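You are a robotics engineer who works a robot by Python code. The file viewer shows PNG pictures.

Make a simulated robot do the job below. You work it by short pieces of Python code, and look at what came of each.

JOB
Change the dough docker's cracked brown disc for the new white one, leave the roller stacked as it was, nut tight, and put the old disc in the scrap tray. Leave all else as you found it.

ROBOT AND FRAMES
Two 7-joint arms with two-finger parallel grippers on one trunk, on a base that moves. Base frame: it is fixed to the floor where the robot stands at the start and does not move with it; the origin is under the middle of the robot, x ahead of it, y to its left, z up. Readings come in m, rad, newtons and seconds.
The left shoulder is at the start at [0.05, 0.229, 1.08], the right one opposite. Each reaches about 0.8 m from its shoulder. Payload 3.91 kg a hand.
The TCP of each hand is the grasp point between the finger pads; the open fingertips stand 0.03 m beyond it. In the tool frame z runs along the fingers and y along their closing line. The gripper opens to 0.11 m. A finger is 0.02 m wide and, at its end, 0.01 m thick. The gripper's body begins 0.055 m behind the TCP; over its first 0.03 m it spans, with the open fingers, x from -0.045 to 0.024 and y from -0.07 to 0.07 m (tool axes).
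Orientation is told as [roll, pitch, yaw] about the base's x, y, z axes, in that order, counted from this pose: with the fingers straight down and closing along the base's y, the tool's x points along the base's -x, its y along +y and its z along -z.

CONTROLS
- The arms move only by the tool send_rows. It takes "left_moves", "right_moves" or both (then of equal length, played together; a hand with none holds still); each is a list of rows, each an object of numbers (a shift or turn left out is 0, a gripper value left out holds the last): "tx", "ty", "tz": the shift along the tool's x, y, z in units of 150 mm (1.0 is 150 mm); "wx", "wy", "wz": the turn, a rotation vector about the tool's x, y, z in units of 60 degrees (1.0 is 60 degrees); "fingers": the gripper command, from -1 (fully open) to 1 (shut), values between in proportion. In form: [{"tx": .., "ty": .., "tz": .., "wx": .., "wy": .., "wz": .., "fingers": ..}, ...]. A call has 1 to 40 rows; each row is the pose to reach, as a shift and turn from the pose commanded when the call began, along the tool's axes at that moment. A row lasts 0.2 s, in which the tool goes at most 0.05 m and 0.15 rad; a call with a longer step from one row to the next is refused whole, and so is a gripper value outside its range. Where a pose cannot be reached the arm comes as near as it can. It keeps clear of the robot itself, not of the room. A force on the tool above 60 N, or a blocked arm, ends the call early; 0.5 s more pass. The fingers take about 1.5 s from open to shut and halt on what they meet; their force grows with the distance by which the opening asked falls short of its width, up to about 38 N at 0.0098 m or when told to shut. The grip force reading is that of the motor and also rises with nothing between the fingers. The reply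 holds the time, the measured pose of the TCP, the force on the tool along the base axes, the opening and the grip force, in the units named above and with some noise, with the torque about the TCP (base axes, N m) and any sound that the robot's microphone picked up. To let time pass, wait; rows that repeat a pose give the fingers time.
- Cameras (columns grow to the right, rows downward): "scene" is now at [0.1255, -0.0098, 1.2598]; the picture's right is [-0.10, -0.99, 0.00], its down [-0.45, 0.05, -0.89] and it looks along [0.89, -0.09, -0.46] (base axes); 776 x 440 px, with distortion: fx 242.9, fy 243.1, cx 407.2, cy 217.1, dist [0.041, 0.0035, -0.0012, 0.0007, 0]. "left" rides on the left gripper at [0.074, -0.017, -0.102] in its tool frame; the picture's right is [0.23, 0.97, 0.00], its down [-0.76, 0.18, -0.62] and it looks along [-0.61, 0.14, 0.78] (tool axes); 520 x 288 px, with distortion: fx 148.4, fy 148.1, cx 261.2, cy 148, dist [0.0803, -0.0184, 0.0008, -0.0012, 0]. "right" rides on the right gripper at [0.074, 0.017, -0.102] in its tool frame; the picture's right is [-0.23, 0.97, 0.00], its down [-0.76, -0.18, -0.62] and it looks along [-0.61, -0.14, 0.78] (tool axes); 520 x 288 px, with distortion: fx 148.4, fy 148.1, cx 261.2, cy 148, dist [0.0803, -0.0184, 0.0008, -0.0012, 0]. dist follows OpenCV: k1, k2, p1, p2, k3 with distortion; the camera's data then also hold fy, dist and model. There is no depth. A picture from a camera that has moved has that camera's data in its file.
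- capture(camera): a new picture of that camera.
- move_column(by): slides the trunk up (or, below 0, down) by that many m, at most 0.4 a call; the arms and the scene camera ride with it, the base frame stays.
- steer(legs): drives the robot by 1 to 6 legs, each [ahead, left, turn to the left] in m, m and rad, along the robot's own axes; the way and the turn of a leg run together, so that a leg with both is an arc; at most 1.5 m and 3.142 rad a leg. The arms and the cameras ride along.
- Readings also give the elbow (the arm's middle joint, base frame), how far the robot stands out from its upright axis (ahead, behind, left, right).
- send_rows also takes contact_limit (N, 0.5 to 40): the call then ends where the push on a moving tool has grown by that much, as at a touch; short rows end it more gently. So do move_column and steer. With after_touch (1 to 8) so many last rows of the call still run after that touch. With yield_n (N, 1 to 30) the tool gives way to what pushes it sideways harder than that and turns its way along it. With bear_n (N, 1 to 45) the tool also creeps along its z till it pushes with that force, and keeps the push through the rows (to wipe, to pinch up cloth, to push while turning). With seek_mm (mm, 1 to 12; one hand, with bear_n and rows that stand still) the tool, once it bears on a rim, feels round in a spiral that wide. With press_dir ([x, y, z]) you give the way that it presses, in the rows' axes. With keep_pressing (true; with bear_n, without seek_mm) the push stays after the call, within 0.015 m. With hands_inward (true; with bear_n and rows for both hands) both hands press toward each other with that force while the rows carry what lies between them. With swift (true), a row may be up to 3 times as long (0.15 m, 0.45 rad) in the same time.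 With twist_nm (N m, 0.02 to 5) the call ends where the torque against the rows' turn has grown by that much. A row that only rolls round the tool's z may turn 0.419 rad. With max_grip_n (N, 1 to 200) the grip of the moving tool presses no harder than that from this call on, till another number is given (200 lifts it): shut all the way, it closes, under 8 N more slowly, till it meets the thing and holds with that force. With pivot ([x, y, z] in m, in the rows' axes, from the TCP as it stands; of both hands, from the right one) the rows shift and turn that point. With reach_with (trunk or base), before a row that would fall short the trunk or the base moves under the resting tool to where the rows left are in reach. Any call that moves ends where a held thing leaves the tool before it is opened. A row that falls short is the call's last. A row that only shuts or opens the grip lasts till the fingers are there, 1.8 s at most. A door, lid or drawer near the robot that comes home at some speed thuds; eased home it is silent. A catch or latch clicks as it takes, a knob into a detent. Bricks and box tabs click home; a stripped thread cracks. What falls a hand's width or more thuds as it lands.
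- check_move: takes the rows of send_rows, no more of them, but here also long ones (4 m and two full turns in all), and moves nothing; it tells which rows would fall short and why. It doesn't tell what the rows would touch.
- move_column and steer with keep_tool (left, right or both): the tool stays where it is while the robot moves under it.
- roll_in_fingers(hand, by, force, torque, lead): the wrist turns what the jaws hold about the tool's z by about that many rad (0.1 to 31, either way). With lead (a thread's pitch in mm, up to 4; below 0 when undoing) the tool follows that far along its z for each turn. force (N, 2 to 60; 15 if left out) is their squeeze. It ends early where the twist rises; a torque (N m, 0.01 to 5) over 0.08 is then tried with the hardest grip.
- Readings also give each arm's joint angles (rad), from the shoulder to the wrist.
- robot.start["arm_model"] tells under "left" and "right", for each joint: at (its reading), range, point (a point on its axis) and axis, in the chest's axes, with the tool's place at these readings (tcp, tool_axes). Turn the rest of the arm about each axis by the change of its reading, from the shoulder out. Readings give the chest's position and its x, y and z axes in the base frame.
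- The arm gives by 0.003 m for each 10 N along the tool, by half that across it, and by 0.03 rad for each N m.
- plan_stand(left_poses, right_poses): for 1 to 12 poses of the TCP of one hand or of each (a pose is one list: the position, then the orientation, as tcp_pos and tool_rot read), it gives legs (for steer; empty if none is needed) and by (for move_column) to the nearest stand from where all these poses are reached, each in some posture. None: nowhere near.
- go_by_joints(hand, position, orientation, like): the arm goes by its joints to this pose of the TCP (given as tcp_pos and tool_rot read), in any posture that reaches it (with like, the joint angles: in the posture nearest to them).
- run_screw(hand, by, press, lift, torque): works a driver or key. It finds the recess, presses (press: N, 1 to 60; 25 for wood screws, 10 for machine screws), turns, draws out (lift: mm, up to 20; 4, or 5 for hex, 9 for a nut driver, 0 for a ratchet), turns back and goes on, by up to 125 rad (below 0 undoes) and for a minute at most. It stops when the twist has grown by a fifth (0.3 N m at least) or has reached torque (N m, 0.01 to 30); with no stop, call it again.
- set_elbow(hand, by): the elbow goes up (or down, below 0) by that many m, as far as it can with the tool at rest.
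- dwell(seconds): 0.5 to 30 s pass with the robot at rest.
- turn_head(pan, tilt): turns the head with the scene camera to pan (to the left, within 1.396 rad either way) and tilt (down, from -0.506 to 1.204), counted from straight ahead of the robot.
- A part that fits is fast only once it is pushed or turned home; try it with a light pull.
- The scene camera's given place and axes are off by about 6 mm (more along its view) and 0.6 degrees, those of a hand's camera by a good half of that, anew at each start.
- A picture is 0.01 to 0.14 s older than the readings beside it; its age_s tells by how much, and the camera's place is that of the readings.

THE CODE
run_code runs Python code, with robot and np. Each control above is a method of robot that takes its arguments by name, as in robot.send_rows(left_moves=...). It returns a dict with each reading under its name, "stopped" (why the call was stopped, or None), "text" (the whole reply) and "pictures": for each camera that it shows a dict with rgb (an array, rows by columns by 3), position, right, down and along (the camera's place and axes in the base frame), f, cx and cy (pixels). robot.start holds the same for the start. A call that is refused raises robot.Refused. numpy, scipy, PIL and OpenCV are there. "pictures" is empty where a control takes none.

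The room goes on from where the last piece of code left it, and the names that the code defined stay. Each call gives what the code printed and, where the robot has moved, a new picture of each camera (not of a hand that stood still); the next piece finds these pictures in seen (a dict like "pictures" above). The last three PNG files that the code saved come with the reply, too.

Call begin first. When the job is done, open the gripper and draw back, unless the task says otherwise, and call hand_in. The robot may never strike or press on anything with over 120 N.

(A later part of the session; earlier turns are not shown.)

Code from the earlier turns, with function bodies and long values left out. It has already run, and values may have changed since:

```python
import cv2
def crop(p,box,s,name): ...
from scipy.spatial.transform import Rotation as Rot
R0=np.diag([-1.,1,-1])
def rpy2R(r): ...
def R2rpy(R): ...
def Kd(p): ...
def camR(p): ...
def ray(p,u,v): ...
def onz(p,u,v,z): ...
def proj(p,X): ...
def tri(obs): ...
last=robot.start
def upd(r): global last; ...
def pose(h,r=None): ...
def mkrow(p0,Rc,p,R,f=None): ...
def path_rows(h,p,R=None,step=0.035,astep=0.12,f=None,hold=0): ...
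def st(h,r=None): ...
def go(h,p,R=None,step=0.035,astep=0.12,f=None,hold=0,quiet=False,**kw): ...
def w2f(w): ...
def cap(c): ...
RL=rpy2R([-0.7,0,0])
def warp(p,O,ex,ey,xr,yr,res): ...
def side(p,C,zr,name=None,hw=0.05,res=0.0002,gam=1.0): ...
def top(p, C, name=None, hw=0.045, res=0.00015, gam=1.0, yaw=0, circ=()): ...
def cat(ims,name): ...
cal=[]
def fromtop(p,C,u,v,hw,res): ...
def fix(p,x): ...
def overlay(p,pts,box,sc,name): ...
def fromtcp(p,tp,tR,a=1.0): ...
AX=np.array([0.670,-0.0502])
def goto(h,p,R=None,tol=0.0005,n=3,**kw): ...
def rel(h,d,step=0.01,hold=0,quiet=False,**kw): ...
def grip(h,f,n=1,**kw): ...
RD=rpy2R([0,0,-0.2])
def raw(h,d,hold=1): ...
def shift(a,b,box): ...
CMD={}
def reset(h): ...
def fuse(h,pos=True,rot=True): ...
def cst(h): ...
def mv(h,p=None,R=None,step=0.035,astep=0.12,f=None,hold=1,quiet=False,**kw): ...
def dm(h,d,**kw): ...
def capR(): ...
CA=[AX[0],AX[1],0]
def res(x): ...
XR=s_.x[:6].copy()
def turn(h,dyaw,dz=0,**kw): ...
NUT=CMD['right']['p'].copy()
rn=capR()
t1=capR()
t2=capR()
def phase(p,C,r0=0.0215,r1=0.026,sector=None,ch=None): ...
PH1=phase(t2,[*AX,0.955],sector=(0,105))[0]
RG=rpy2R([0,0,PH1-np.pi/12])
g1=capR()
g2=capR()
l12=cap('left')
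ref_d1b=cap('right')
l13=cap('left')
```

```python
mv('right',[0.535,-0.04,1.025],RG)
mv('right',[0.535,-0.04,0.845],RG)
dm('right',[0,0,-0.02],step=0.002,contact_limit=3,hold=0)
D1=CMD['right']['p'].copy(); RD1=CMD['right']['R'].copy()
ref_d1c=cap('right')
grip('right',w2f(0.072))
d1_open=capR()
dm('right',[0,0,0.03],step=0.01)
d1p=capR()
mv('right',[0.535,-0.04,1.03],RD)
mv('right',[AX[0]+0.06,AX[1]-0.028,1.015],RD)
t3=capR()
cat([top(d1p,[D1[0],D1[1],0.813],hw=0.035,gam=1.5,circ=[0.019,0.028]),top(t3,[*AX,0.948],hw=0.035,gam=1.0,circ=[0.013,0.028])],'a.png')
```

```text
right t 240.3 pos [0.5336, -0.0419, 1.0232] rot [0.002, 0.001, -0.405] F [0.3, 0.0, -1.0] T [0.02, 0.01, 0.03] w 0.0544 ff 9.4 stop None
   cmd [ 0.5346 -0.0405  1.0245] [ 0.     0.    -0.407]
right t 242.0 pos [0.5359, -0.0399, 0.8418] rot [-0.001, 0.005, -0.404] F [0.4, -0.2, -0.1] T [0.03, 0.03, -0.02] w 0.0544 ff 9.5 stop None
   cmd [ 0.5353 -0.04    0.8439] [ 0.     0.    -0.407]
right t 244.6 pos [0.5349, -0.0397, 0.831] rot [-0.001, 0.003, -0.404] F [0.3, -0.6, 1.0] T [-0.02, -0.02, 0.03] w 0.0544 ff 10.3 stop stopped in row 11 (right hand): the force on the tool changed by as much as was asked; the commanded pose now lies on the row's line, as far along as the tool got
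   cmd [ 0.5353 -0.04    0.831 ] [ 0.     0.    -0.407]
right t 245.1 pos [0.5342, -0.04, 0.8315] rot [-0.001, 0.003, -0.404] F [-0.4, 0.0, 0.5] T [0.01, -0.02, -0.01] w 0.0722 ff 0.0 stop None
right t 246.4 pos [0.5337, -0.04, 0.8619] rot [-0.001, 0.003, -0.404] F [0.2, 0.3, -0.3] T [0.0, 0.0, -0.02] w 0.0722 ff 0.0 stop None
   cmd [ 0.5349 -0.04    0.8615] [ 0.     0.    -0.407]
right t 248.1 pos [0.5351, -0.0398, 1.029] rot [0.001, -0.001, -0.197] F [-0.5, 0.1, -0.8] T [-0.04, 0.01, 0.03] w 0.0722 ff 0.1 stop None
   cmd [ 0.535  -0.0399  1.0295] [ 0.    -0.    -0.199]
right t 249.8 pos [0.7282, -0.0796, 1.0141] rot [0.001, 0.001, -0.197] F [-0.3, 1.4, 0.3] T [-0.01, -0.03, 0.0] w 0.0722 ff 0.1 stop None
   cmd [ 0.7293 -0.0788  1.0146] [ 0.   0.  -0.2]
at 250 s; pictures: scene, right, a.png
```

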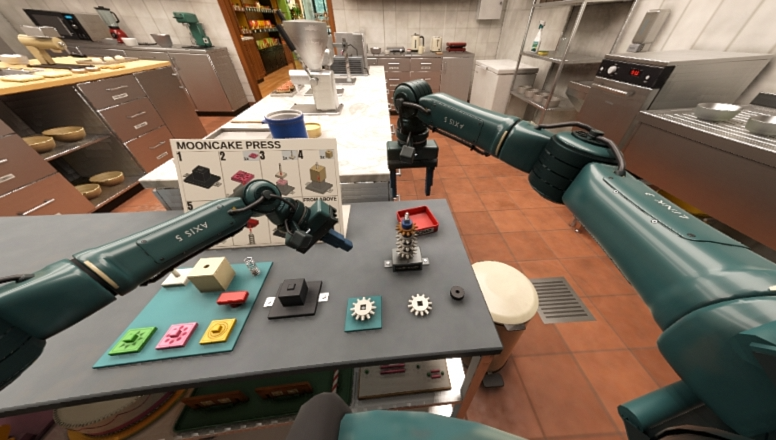

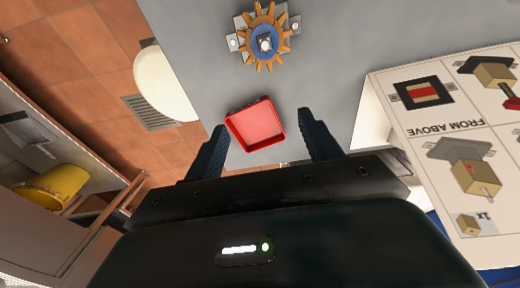

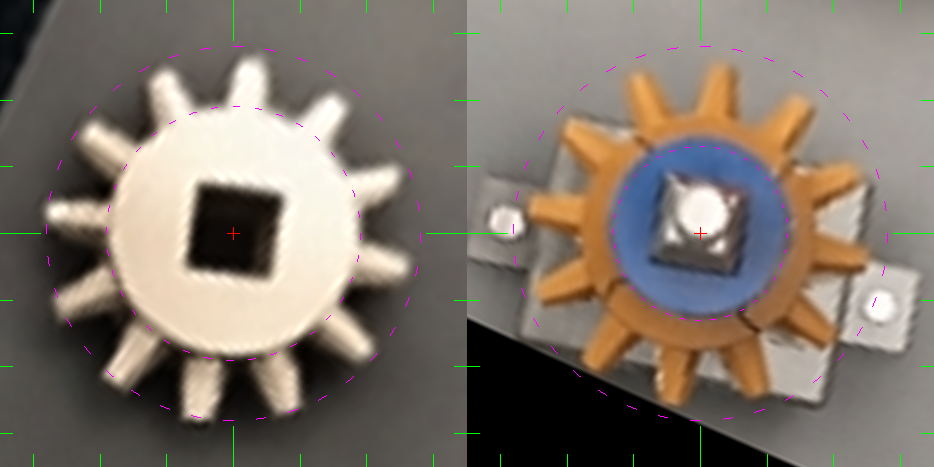

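```python
mv('right',[AX[0],AX[1],1.015],RD,f=w2f(0.045))
mv('right',[AX[0],AX[1],0.968],RD,step=0.005,contact_limit=4)
l14=cap('left'); s_open=capR()
grip('right',1,max_grip_n=12)
upd(robot.dwell(seconds=0.6)); st('right')
SP_on=dict(p=CMD['right']['p'].copy(),R=CMD['right']['R'].copy()); ref_sp=cap('right'); s_shut=capR()
dm('right',[0,0,0.052],step=0.003,contact_limit=6)
ref_spb=cap('right'); l15=cap('left')
cat([side(l14,CA,(0.91,1.02),gam=0.7,res=0.0002),side(l15,CA,(0.91,1.02),gam=0.7,res=0.0002),top(s_shut,[*AX,0.9485],hw=0.035,circ=[0.013])],'a.png')
```

```text
right t 250.8 pos [0.6706, -0.0506, 1.0143] rot [0.003, 0.004, -0.193] F [-0.2, 0.5, -0.6] T [-0.03, 0.03, 0.0] w 0.058 ff 0.0 stop None
   cmd [ 0.6702 -0.0503  1.0148] [ 0.   0.  -0.2]
right t 254.0 pos [0.6715, -0.0495, 0.9673] rot [0.001, 0.003, -0.195] F [0.1, -0.1, -0.3] T [0.01, 0.01, 0.02] w 0.0448 ff 0.2 stop None
   cmd [ 0.6704 -0.05    0.9678] [ 0.   0.  -0.2]
right t 255.8 pos [0.6715, -0.0497, 0.9674] rot [-0.004, 0.001, -0.197] F [-0.8, -1.6, 0.5] T [-0.06, 0.03, 0.01] w 0.0256 ff 10.4 stop None
right t 256.4 pos [0.6716, -0.0496, 0.9674] rot [-0.004, 0.001, -0.197] F [-0.5, -3.0, 1.3] T [-0.01, 0.06, 0.0] w 0.0254 ff 10.2 stop None
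right t 260.4 pos [0.6692, -0.0498, 1.0215] rot [-0.002, 0.001, -0.197] F [-0.2, -0.2, -0.2] T [0.03, 0.01, -0.03] w 0.0254 ff 9.8 stop None
   cmd [ 0.6701 -0.05    1.0202] [ 0.   0.  -0.2]
at 260 s; pictures: scene, right, a.png
```

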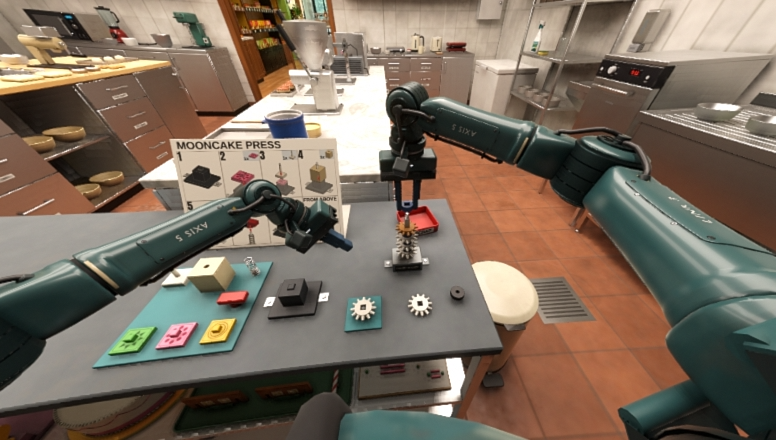

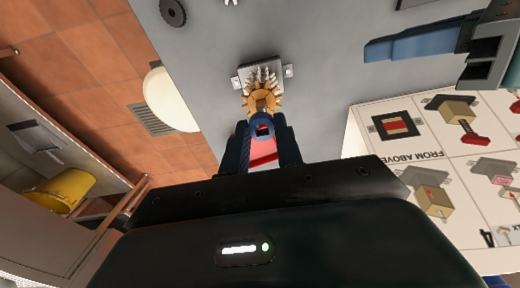

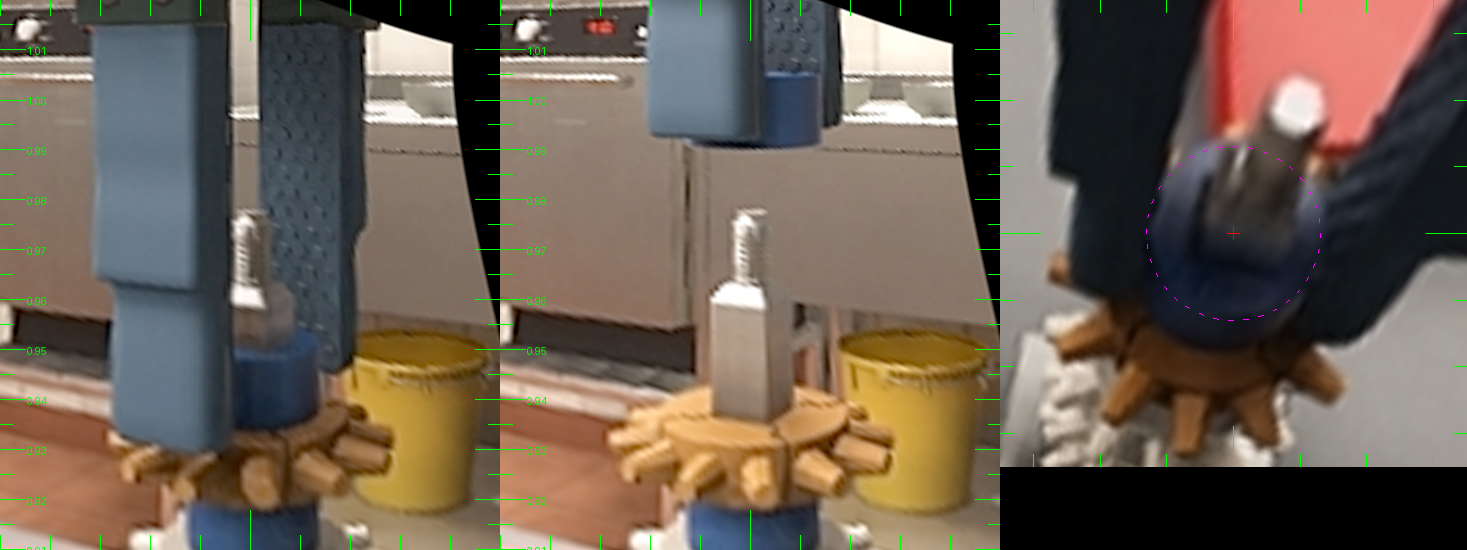

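```python
mv('right',[0.48,-0.095,1.025],RD)
mv('right',[0.48,-0.095,0.846],RD)
dm('right',[0,0,-0.02],step=0.002,contact_limit=3,hold=0)
SP=CMD['right']['p'].copy(); RSP=CMD['right']['R'].copy()
ref_spc=cap('right')
grip('right',w2f(0.045))
dm('right',[0,0,0.03],step=0.01)
spp=capR()
mv('right',[0.50,-0.08,1.03],RD,f=w2f(0.072))
mv('right',[AX[0]+0.06,AX[1]-0.028,1.015],RD)
t4=capR()
print(phase(t4,[*AX,0.929],sector=(0,105),ch=(1,0,-1)))
cat([top(spp,[SP[0],SP[1],0.813],hw=0.035,circ=[0.013]),top(t4,[*AX,0.932],hw=0.035,circ=[0.019,0.028]),top(t4,[0.80,-0.13,0.82],hw=0.10,res=0.0004)],'a.png')
```

```text
right t 262.2 pos [0.4796, -0.0946, 1.0249] rot [-0.002, -0.001, -0.197] F [0.3, 0.4, 0.2] T [-0.01, 0.02, 0.02] w 0.0254 ff 10.2 stop None
   cmd [ 0.4799 -0.0949  1.025 ] [ 0.   0.  -0.2]
right t 263.9 pos [0.4806, -0.0935, 0.8477] rot [-0.002, 0.001, -0.195] F [-1.0, -0.3, -0.1] T [-0.04, 0.01, 0.02] w 0.0254 ff 10.0 stop None
   cmd [ 0.4802 -0.0944  0.8467] [ 0.   0.  -0.2]
right t 266.4 pos [0.4808, -0.0946, 0.832] rot [-0.002, 0.001, -0.197] F [0.2, 0.7, 0.6] T [-0.01, 0.01, 0.0] w 0.0254 ff 9.9 stop stopped in row 10 (right hand): the force on the tool changed by as much as was asked; the commanded pose now lies on the row's line, as far along as the tool got
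   cmd [ 0.4802 -0.0944  0.832 ] [ 0.   0.  -0.2]
right t 266.9 pos [0.4808, -0.0947, 0.8319] rot [-0.002, 0.001, -0.197] F [-1.1, 0.5, 0.1] T [-0.04, 0.02, -0.02] w 0.0455 ff 0.1 stop None
right t 268.0 pos [0.4809, -0.0951, 0.8618] rot [0.002, -0.001, -0.195] F [-0.1, -0.1, 0.7] T [-0.02, 0.03, 0.0] w 0.0455 ff 0.0 stop None
   cmd [ 0.4804 -0.0946  0.8619] [ 0.   0.  -0.2]
right t 269.4 pos [0.5002, -0.0814, 1.032] rot [0.002, -0.001, -0.193] F [0.0, -0.3, -0.1] T [0.0, 0.0, 0.03] w 0.0726 ff 0.0 stop None
   cmd [ 0.5001 -0.0805  1.0309] [ 0.   0.  -0.2]
right t 271.3 pos [0.7307, -0.079, 1.015] rot [0.002, 0.004, -0.196] F [-0.7, 0.5, 0.2] T [-0.03, -0.05, -0.04] w 0.0726 ff 0.1 stop None
   cmd [ 0.7303 -0.0786  1.015 ] [ 0.   0.  -0.2]
(np.float64(-0.13590267143451987), np.float64(32.648590693328934))
at 271 s; pictures: scene, right, a.png
```

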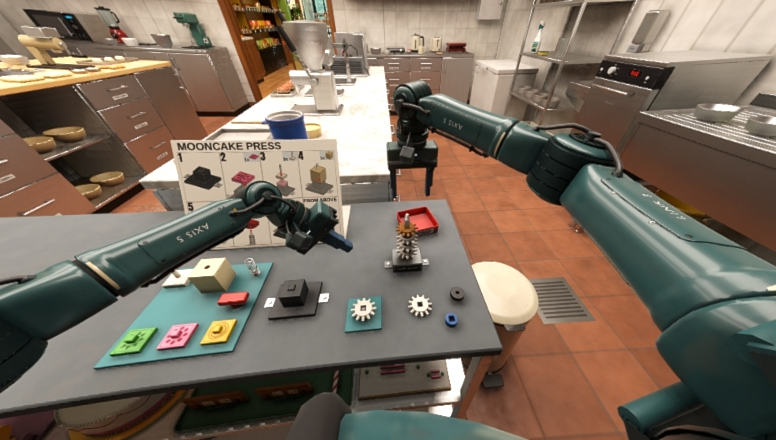

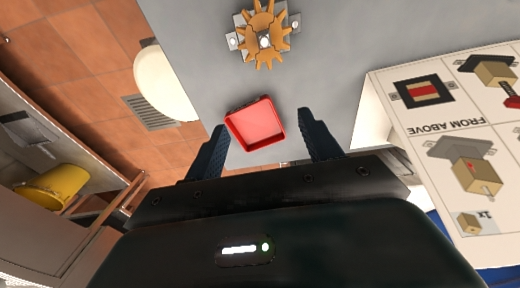

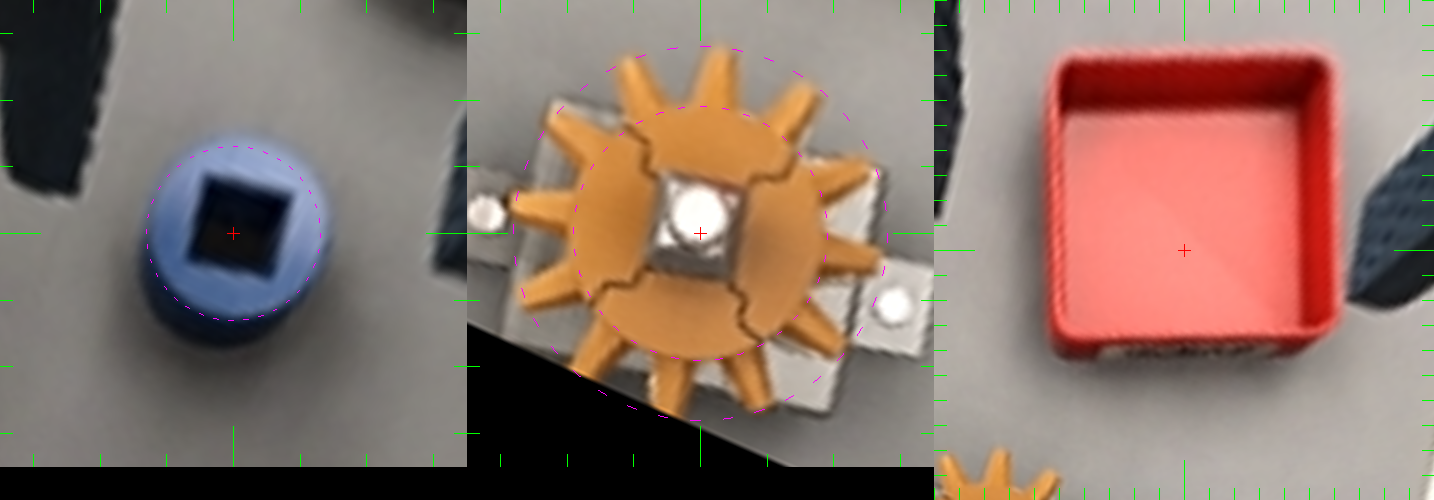

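```python
mv('right',[AX[0],AX[1],1.015],RG,f=w2f(0.072))
mv('right',[AX[0],AX[1],0.9543],RG,step=0.005,contact_limit=4)
grip('right',1,max_grip_n=10)
upd(robot.dwell(seconds=0.6)); st('right')
BR_on=dict(p=CMD['right']['p'].copy(),R=CMD['right']['R'].copy()); ref_br=cap('right'); b_shut=capR(); l16=cap('left')
dm('right',[0,0,0.066],step=0.003,contact_limit=6)
ref_brb=cap('right'); l17=cap('left')
cat([side(l16,CA,(0.90,1.02),gam=0.7,res=0.0002),side(l17,CA,(0.90,1.02),gam=0.7,res=0.0002),top(b_shut,[*AX,0.9355],hw=0.035,circ=[0.019])],'a.png')
```

```text
right t 272.2 pos [0.6698, -0.0517, 1.0164] rot [0.0, -0.005, -0.408] F [-0.3, -0.7, 0.9] T [0.03, 0.01, -0.01] w 0.0726 ff 0.1 stop None
   cmd [ 0.6699 -0.0507  1.0155] [-0.    -0.001 -0.407]
right t 275.3 pos [0.6694, -0.0482, 0.9536] rot [0.0, -0.004, -0.404] F [-0.5, 1.0, 0.8] T [-0.03, -0.04, 0.0] w 0.0726 ff 0.0 stop None
   cmd [ 0.6698 -0.0496  0.9541] [ 0.     0.    -0.407]
right t 276.9 pos [0.6692, -0.0502, 0.9529] rot [-0.004, -0.001, -0.409] F [-1.1, -2.1, 0.4] T [-0.06, 0.02, -0.05] w 0.0546 ff 9.8 stop None
right t 277.5 pos [0.6692, -0.0502, 0.9529] rot [-0.006, -0.002, -0.408] F [-1.0, -3.1, 0.7] T [-0.07, -0.01, -0.03] w 0.0546 ff 10.0 stop None
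right t 282.7 pos [0.6697, -0.0499, 1.0189] rot [-0.004, -0.003, -0.407] F [-0.7, -0.2, -0.9] T [-0.02, -0.04, 0.0] w 0.0546 ff 9.7 stop None
   cmd [ 0.6698 -0.0497  1.0198] [ 0.     0.    -0.407]
at 283 s; pictures: scene, right, a.png
```

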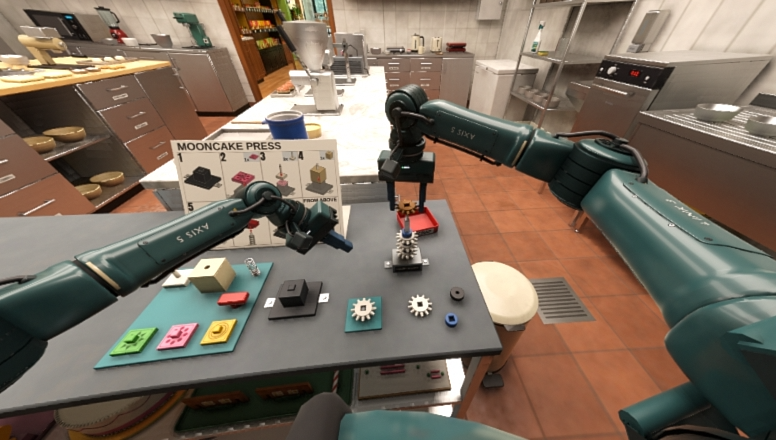

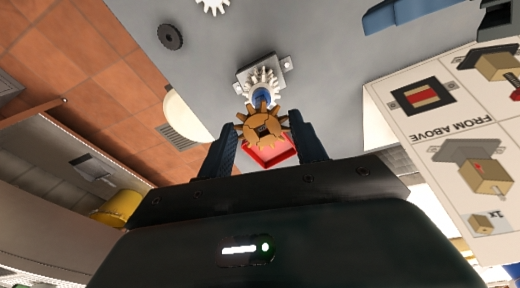

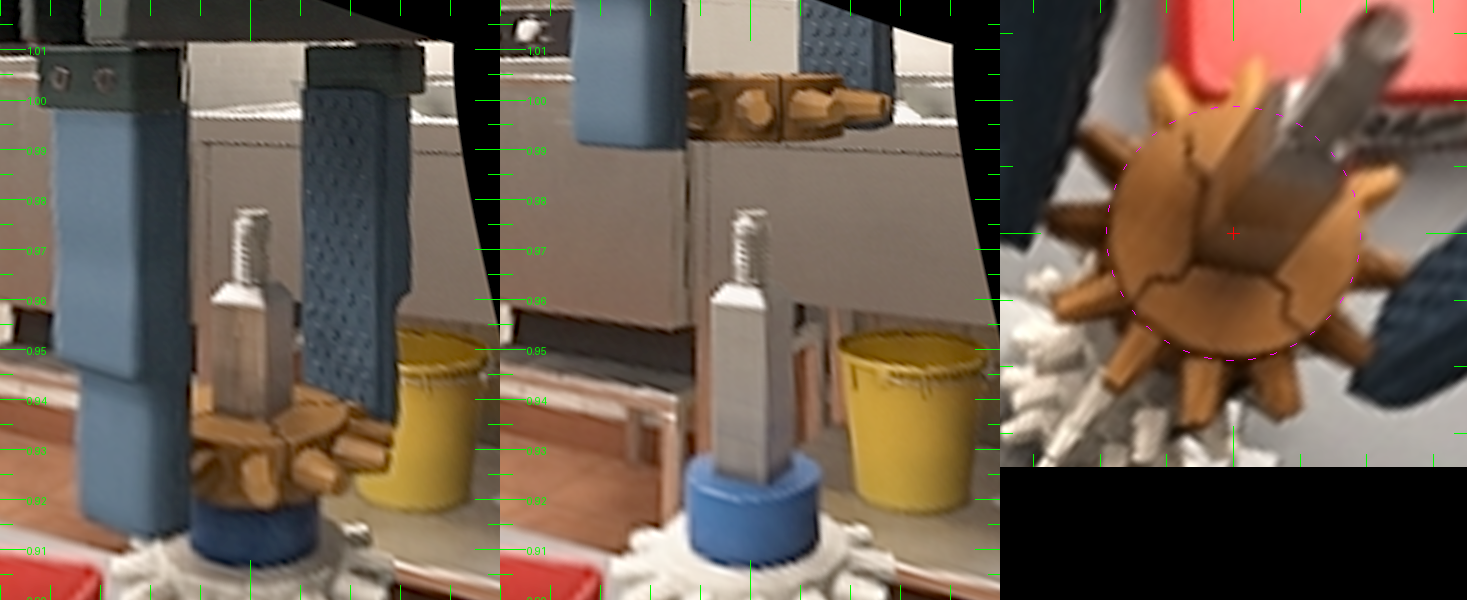

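```python
mv('right',[0.705,-0.178,1.02],RG)
print(robot.check_move(right_moves=path_rows('right',[0.705,-0.178,0.83],RG))['text'])
mv('right',[0.705,-0.178,0.92],RG,step=0.02)
pk=capR()
top(pk,[0.705,-0.178,0.80],hw=0.12,res=0.0004,circ=[0.028,0.046],name='a.png')
```

```text
right t 284.0 pos [0.7034, -0.1779, 1.0187] rot [0.0, -0.002, -0.407] F [1.1, -0.1, 0.6] T [-0.01, -0.02, 0.01] w 0.0546 ff 9.4 stop None
   cmd [ 0.7045 -0.178   1.0196] [ 0.     0.    -0.407]
every row is in reach
right t 285.5 pos [0.7074, -0.1782, 0.9206] rot [-0.002, -0.002, -0.407] F [0.3, 0.2, -1.3] T [0.01, -0.01, 0.01] w 0.0546 ff 9.4 stop None
   cmd [ 0.7057 -0.1781  0.9202] [ 0.     0.    -0.407]
at 285 s; pictures: scene, right, a.png
```

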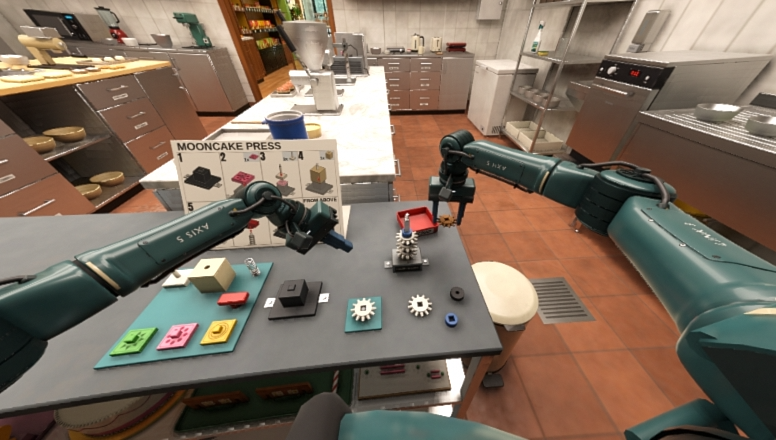

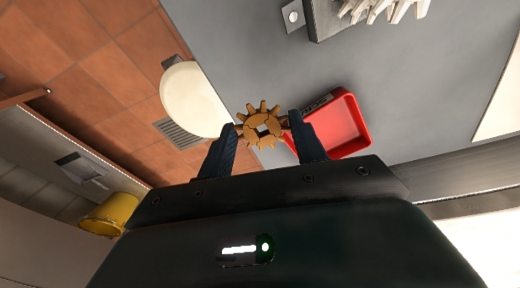

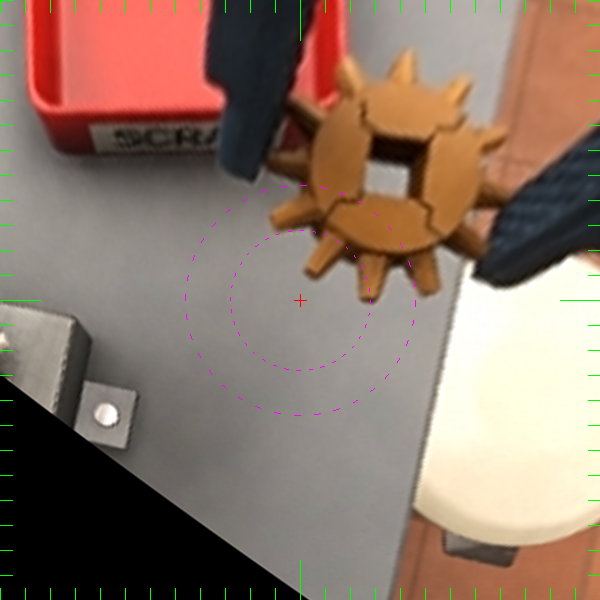

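```python
mv('right',[0.705,-0.178,0.845],RG,step=0.005,contact_limit=4)
assert not last['stopped']
dm('right',[0,0,-0.02],step=0.002,contact_limit=3,hold=0)
BR=CMD['right']['p'].copy(); RBR=CMD['right']['R'].copy()
dm('right',[0,0,0.0004],quiet=True)
grip('right',w2f(0.072))
dm('right',[0,0,0.03],step=0.01)
brp=capR()
mv('right',[0.705,-0.178,1.04],RG)
mv('left',[0.66,0.22,1.02],RL)
mv('right',[0.56,0.08,1.04],RD)
mv('right',[0.557,0.0875,0.89],RD)
n4=capR()
mv('right',[0.615,0.06,0.89],RD)
n5=capR()
mv('right',[0.557,0.0875,0.89],rpy2R([0,0,-0.47]))
n6=capR()
CN=[0.557,0.0875,0.828]
cat([top(n,CN,hw=0.035,gam=1.5,circ=[0.019]) for n in (n4,n5,n6)],'a.png')
```

```text
right t 289.1 pos [0.7051, -0.1776, 0.8445] rot [-0.002, -0.002, -0.407] F [-1.2, -0.3, -0.9] T [0.01, 0.0, 0.01] w 0.0546 ff 9.3 stop None
   cmd [ 0.705  -0.1779  0.8449] [ 0.     0.    -0.407]
right t 291.7 pos [0.705, -0.1763, 0.8297] rot [-0.002, -0.002, -0.407] F [-0.5, -0.1, -0.6] T [0.0, 0.0, -0.02] w 0.0546 ff 9.8 stop stopped in row 10 (right hand): the force on the tool changed by as much as was asked; the commanded pose now lies on the row's line, as far along as the tool got
   cmd [ 0.705  -0.1779  0.8297] [ 0.     0.    -0.407]
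right t 293.0 pos [0.705, -0.1763, 0.8297] rot [-0.002, -0.002, -0.407] F [-0.9, 0.3, -0.4] T [-0.02, -0.01, -0.02] w 0.0727 ff 0.1 stop None
right t 294.3 pos [0.7035, -0.1773, 0.8606] rot [0.0, -0.002, -0.407] F [-0.1, 0.2, 0.4] T [0.01, -0.01, 0.0] w 0.0727 ff 0.1 stop None
   cmd [ 0.7047 -0.1778  0.8604] [ 0.     0.    -0.407]
  !big gap [ 2.5 -1.9  1.6]
right t 296.1 pos [0.7075, -0.1799, 1.0416] rot [0.002, 0.001, -0.406] F [-0.1, 0.3, -0.6] T [0.01, 0.01, -0.01] w 0.0727 ff 0.1 stop None
   cmd [ 0.7074 -0.1798  1.0415] [ 0.     0.    -0.407]
left t 297.6 pos [0.6595, 0.2192, 1.022] rot [-0.704, 0.001, -0.002] F [-0.7, -0.5, -0.4] T [0.0, 0.04, 0.03] w 0.0 ff 29.2 stop None
   cmd [0.6597 0.2196 1.0211] [-0.702  0.001 -0.001]
  !big gap [-2.5  2.3 -1. ]
right t 300.1 pos [0.5575, 0.0823, 1.039] rot [0.006, -0.001, -0.198] F [0.1, -0.6, 0.0] T [0.0, 0.03, 0.01] w 0.0727 ff 0.1 stop None
   cmd [0.5576 0.0822 1.039 ] [ 0.001 -0.    -0.2  ]
right t 301.6 pos [0.5558, 0.088, 0.8913] rot [0.006, -0.001, -0.198] F [0.1, 0.5, -0.5] T [0.0, -0.01, 0.02] w 0.0727 ff 0.1 stop None
   cmd [0.5564 0.0878 0.8907] [ 0.   0.  -0.2]
right t 302.5 pos [0.6174, 0.06, 0.8896] rot [0.006, 0.001, -0.198] F [-0.8, 0.2, 0.4] T [0.0, 0.01, 0.04] w 0.0727 ff 0.0 stop None
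   cmd [0.6159 0.06   0.8899] [ 0.   0.  -0.2]
right t 303.4 pos [0.5577, 0.0875, 0.8888] rot [-0.002, -0.006, -0.47] F [0.3, -0.1, -0.5] T [0.0, 0.01, 0.0] w 0.0727 ff 0.1 stop None
   cmd [0.5572 0.0875 0.8896] [-0.    -0.001 -0.47 ]
at 303 s; pictures: scene, right, left, a.png
```

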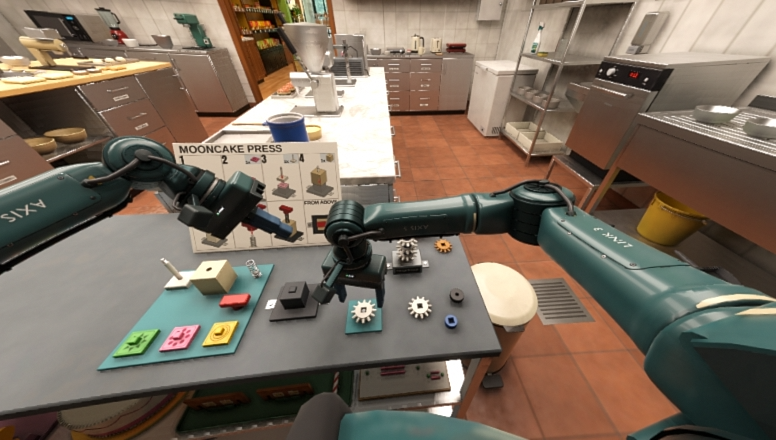

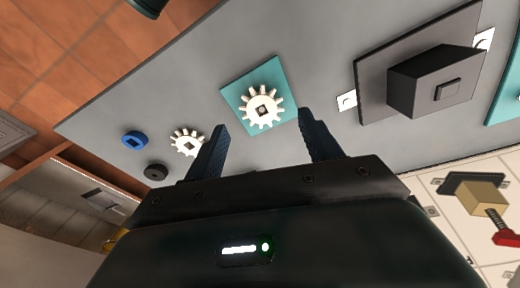

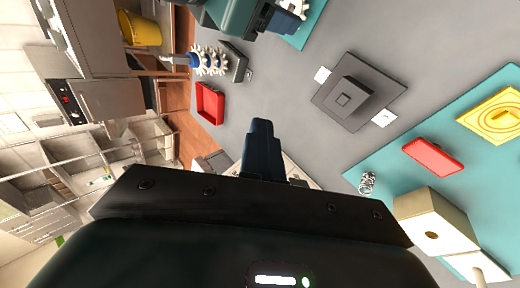

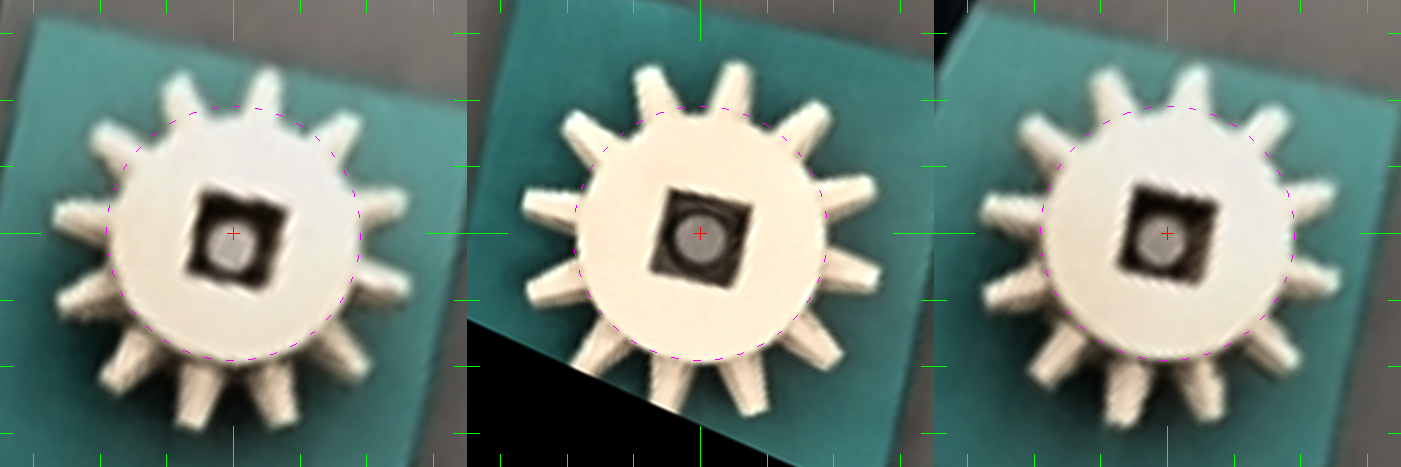

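```python
def fuse(h,pos=True,rot=True):
    c=CMD[h]; p,R=pose(h)
    if np.linalg.norm(last[h+'_contact_force'])>3.5: return
    if pos:
        if np.linalg.norm(p-c['p'])>0.005: print('  !big gap',((p-c['p'])*1000).round(1)); c['P']=c['P']+np.eye(3)*0.003**2
        K=c['P']@np.linalg.inv(c['P']+np.eye(3)*0.001**2); c['p']=c['p']+K@(p-c['p']); c['P']=(np.eye(3)-K)@c['P']
    if rot:
        e=Rot.from_matrix(c['R'].T@R).as_rotvec()
        if np.linalg.norm(e)>0.018: print('  !big rot gap',e.round(3)); c['vr']+=0.02**2
        k=c['vr']/(c['vr']+0.003**2); c['R']=c['R']@Rot.from_rotvec(k*e).as_matrix(); c['vr']*=(1-k)
print([phase(n,[0.5563,0.0872,0.8215],sector=(0,75),ch=(1,-0.5,0)) for n in (n4,n5,n6)])
RN=rpy2R([0,0,-0.472])
mv('right',[0.5567,0.0872,0.8458],RN,step=0.004,contact_limit=4)
n7=capR()
grip('right',1,max_grip_n=12)
upd(robot.dwell(seconds=0.6)); st('right')
n8=capR()
dm('right',[0,0,0.035],step=0.003,contact_limit=6)
ref_new=cap('right')
def inhand(p,zt=0.017,hw=0.035,gam=1.3,circ=(0.019,),res=0.00015):
    q=fix(fromtcp(p,np.array([0,0,0.]),R0,1.0),XR)
    return top(q,[0,0,-zt],hw=hw,gam=gam,circ=circ,res=res)
cat([inhand(ref_d1b,0.018),inhand(ref_brb,0.017),inhand(ref_new,0.018)],'a.png')
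```

```text
[(np.float64(-0.2296558508744377), np.float64(18.98407360227327)), (np.float64(-0.2107851897566122), np.float64(32.938084170231484)), (np.float64(-0.2274448254916095), np.float64(18.375471014211683))]
right t 306.0 pos [0.5563, 0.0866, 0.8463] rot [-0.002, -0.002, -0.468] F [-0.3, 1.3, 0.3] T [0.0, 0.01, 0.01] w 0.0727 ff 0.1 stop None
   cmd [0.5566 0.0871 0.8459] [-0.    -0.    -0.471]
right t 307.8 pos [0.5562, 0.0866, 0.8462] rot [-0.002, -0.002, -0.468] F [-0.2, 0.3, -0.1] T [0.0, -0.03, 0.0] w 0.0546 ff 9.9 stop None
right t 308.4 pos [0.5562, 0.0866, 0.8462] rot [-0.002, -0.002, -0.468] F [0.3, 0.0, 1.2] T [-0.01, 0.01, 0.01] w 0.0546 ff 9.9 stop None
right t 311.2 pos [0.555, 0.0883, 0.8813] rot [-0.002, -0.003, -0.468] F [-0.6, -0.2, -0.5] T [0.02, 0.0, -0.01] w 0.0546 ff 10.0 stop None
   cmd [0.5564 0.0873 0.8809] [-0.    -0.    -0.471]
at 311 s; pictures: scene, right, a.png
```

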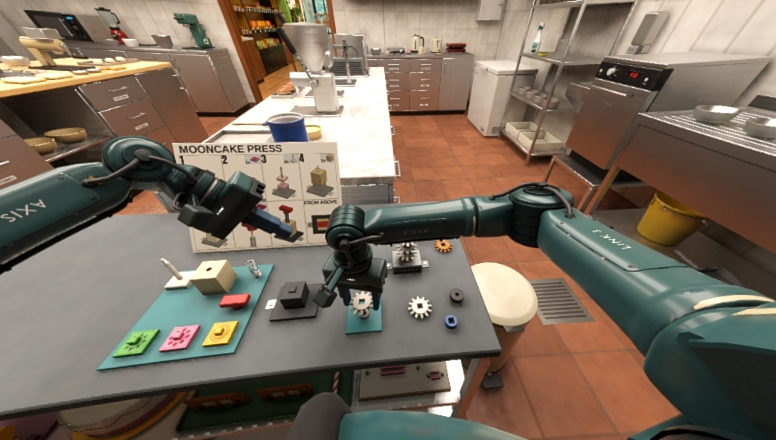

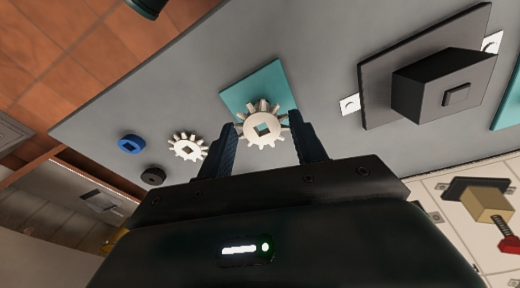

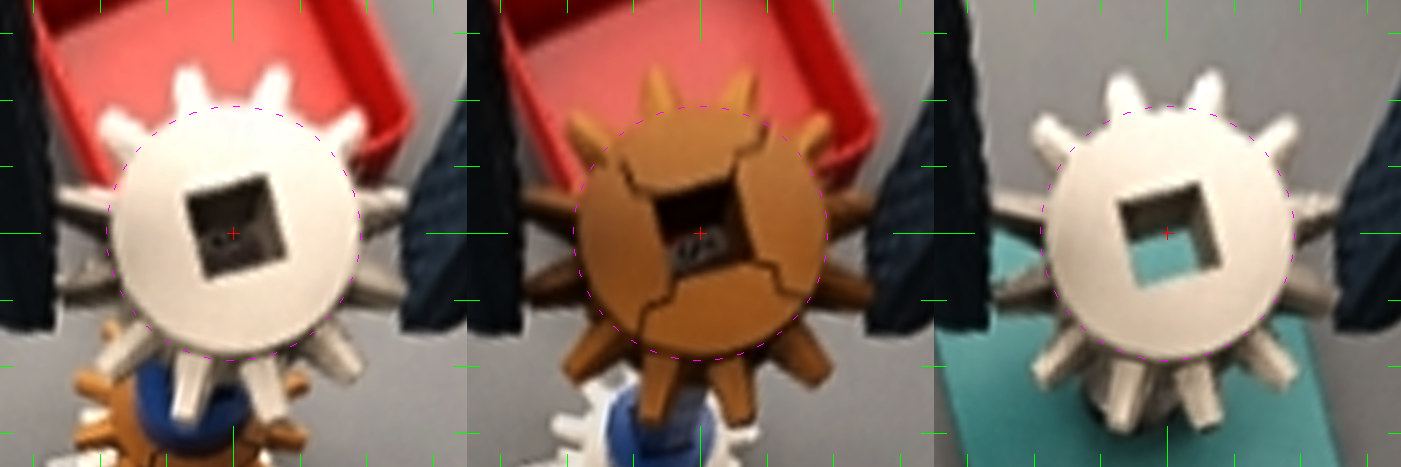

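```python
RS=rpy2R([0,0,-0.482])
mv('right',[0.5564,0.0873,1.04],RS)
mv('right',[AX[0]+0.0004,AX[1],1.04],RS)
mv('left',[0.679,0.110,0.92],RL)
for z in (1.03,1.022,1.016,1.011): mv('right',[AX[0]+0.0004,AX[1],z],RS,quiet=True)
st('right');cst('right')
l18=cap('left'); q=capR()
cat([side(l18,CA,(0.92,1.02),gam=0.8,res=0.00015),top(q,[*AX,0.9756],hw=0.035,gam=1.3,circ=[0.004])],'a.png')
```

```text
right t 312.7 pos [0.5567, 0.0877, 1.0405] rot [-0.001, 0.005, -0.476] F [-0.9, 0.3, 0.1] T [0.04, 0.03, 0.01] w 0.0546 ff 9.7 stop None
   cmd [0.5565 0.0874 1.0401] [-0.     0.001 -0.481]
right t 314.6 pos [0.6713, -0.0522, 1.0385] rot [0.0, -0.001, -0.484] F [0.2, -0.3, 0.4] T [-0.01, 0.0, 0.02] w 0.0546 ff 10.3 stop None
   cmd [ 0.6706 -0.0507  1.0396] [ 0.     0.    -0.482]
left t 316.2 pos [0.6804, 0.1105, 0.92] rot [-0.702, 0.001, -0.002] F [0.0, -0.2, 0.0] T [-0.02, 0.01, 0.01] w 0.0 ff 29.5 stop None
   cmd [0.6794 0.1101 0.92  ] [-0.701  0.    -0.001]
right t 318.9 pos [0.6697, -0.0515, 1.0099] rot [0.002, 0.0, -0.483] F [0.1, 0.3, 0.2] T [0.01, 0.0, -0.04] w 0.0546 ff 9.6 stop None
   cmd [ 0.6703 -0.0504  1.0108] [ 0.     0.    -0.482]
at 319 s; pictures: scene, right, left, a.png
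```

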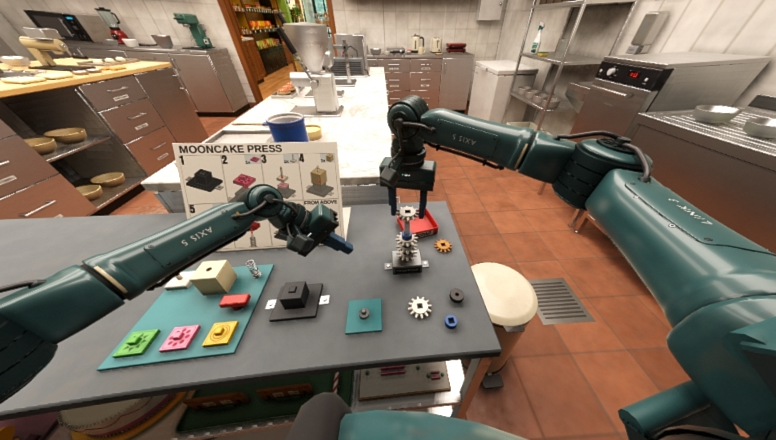

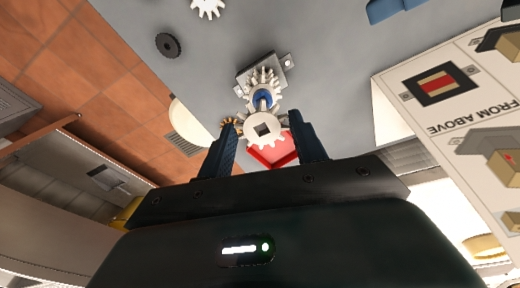

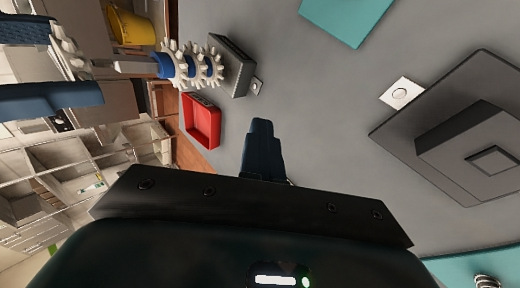

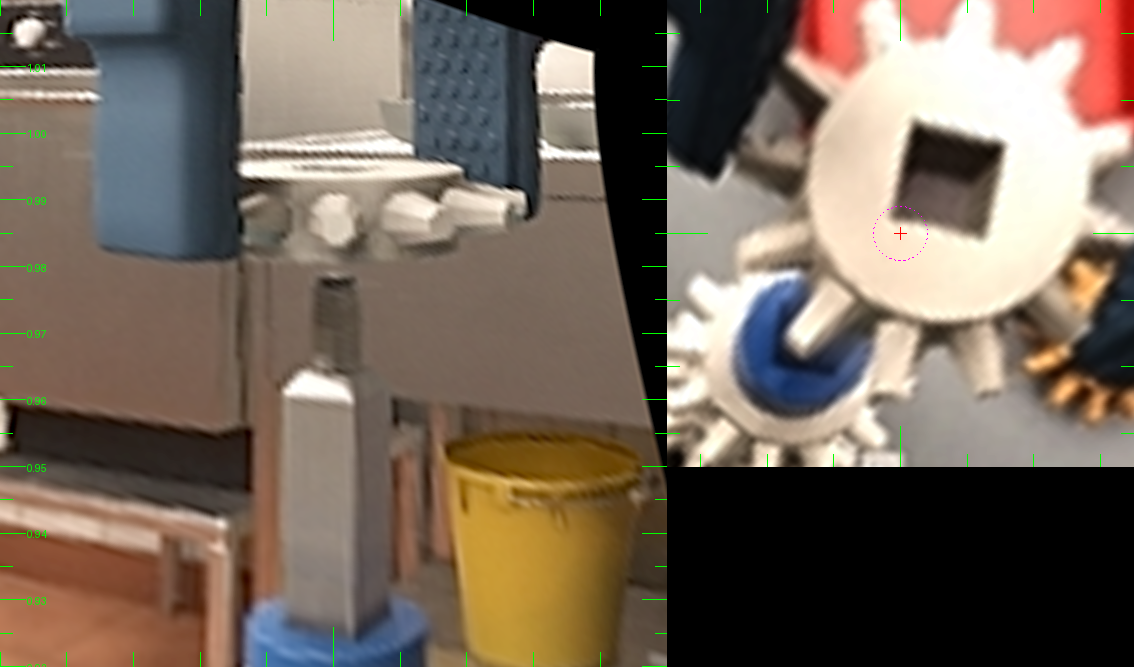

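```python
mv('right',[AX[0]+0.0003,AX[1],0.994],RS,step=0.002,contact_limit=4)
if not last['stopped']: mv('right',[AX[0]+0.0003,AX[1],0.978],RS,step=0.001,contact_limit=5)
l19=cap('left'); q=capR()
if not last['stopped']: mv('right',[AX[0]+0.0003,AX[1],0.950],RS,step=0.002,contact_limit=5,hold=0)
l20=cap('left')
cat([side(l19,CA,(0.90,1.0),gam=0.8,res=0.0002),side(l20,CA,(0.90,1.0),gam=0.8,res=0.0002),top(q,[*AX,0.960],hw=0.035,gam=1.3,circ=[0.004])],'a.png')
```

```text
right t 321.1 pos [0.6694, -0.0487, 0.9935] rot [0.002, 0.0, -0.483] F [-0.3, 0.3, -0.3] T [0.02, 0.0, -0.03] w 0.0546 ff 9.7 stop None
   cmd [ 0.6702 -0.05    0.9939] [ 0.     0.    -0.482]
right t 324.7 pos [0.6702, -0.0505, 0.9792] rot [0.002, 0.002, -0.483] F [-3.0, 0.6, 1.0] T [0.04, 0.06, 0.03] w 0.0546 ff 9.9 stop None
   cmd [ 0.6703 -0.0502  0.9782] [ 0.     0.    -0.482]
right t 328.3 pos [0.6698, -0.049, 0.9556] rot [-0.001, -0.002, -0.485] F [0.0, -0.2, 1.5] T [-0.02, -0.01, 0.05] w 0.0546 ff 10.4 stop stopped in row 15 (right hand): the force on the tool changed by as much as was asked; the commanded pose now lies on the row's line, as far along as the tool got
   cmd [ 0.6703 -0.0502  0.9556] [ 0.     0.    -0.482]
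at 328 s; pictures: scene, right, a.png
```

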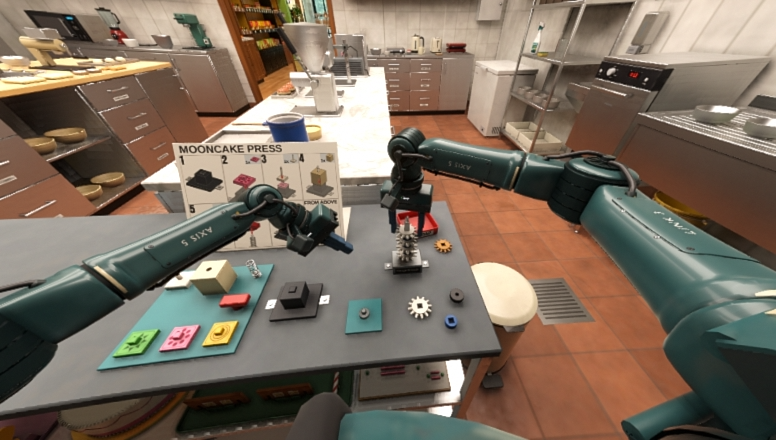

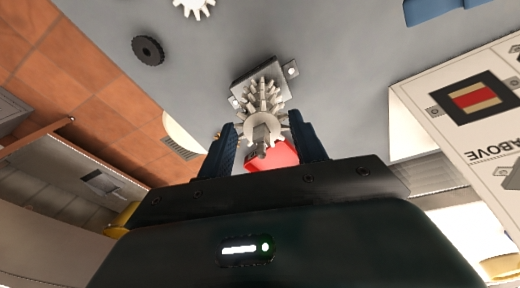

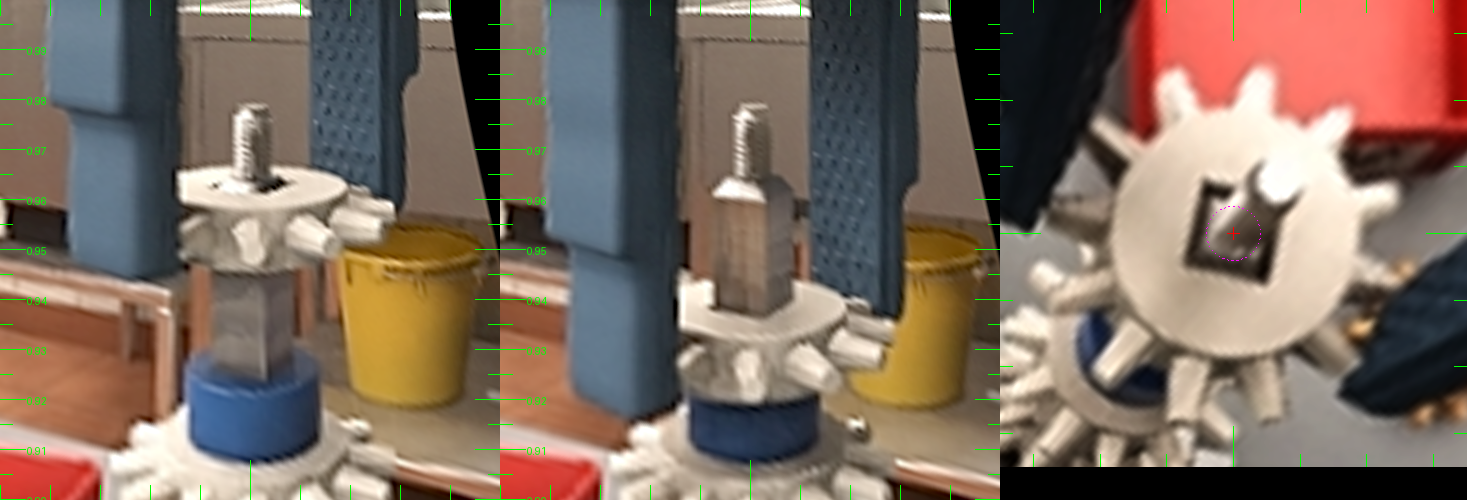

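```python
grip('right',w2f(0.072))
mv('right',[AX[0],AX[1],1.03],RS,step=0.01)
l21=cap('left')
mv('right',[SP[0],SP[1],1.03],RSP,f=w2f(0.045))
mv('right',[SP[0],SP[1],0.87],RSP)
for z in (0.86,0.85,0.842): mv('right',[SP[0],SP[1],z],RSP,quiet=True)
mv('right',[SP[0],SP[1],SP[2]+0.0003],RSP,step=0.003,contact_limit=4)
so=cap('right')
grip('right',1,max_grip_n=12)
dm('right',[0,0,0.03],step=0.005)
sh=cap('right')
cat([inhand(ref_spb,0.018,hw=0.025,gam=0.7,circ=[0.013],res=0.0001),inhand(sh,0.018,hw=0.025,gam=0.7,circ=[0.013],res=0.0001),side(l21,CA,(0.90,1.0),gam=0.8,res=0.0002)],'a.png')
```

```text
right t 328.8 pos [0.6698, -0.0489, 0.9555] rot [-0.001, -0.001, -0.484] F [0.3, -0.1, -0.1] T [0.0, 0.0, -0.03] w 0.0722 ff 0.0 stop None
right t 330.8 pos [0.6701, -0.0493, 1.0308] rot [0.001, 0.0, -0.485] F [0.3, -0.2, -0.4] T [-0.02, -0.04, 0.0] w 0.0722 ff 0.0 stop None
   cmd [ 0.67   -0.0501  1.0303] [ 0.     0.    -0.482]
right t 332.7 pos [0.48, -0.0944, 1.0293] rot [0.005, 0.0, -0.194] F [1.1, -0.1, 0.6] T [0.0, 0.02, 0.0] w 0.0454 ff 0.0 stop None
   cmd [ 0.4802 -0.0944  1.0297] [ 0.001  0.    -0.199]
right t 334.3 pos [0.4793, -0.0945, 0.8692] rot [0.002, 0.001, -0.201] F [0.4, 0.4, 0.0] T [0.04, -0.02, 0.0] w 0.0454 ff 0.0 stop None
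   cmd [ 0.48   -0.0944  0.8697] [ 0.   0.  -0.2]
right t 337.3 pos [0.4809, -0.0938, 0.8334] rot [0.002, 0.001, -0.201] F [-0.2, 0.1, -0.3] T [-0.02, 0.0, 0.0] w 0.0454 ff 0.0 stop None
   cmd [ 0.4803 -0.0943  0.8325] [ 0.   0.  -0.2]
right t 339.3 pos [0.4809, -0.0937, 0.8333] rot [0.002, 0.001, -0.201] F [0.0, 1.2, -0.4] T [0.0, 0.01, -0.01] w 0.0256 ff 9.4 stop None
right t 341.1 pos [0.4812, -0.0951, 0.8629] rot [0.002, 0.003, -0.201] F [0.3, 0.2, -0.5] T [0.0, 0.0, -0.01] w 0.0255 ff 10.3 stop None
   cmd [ 0.4805 -0.0944  0.8625] [ 0.   0.  -0.2]
at 341 s; pictures: scene, right, a.png
```

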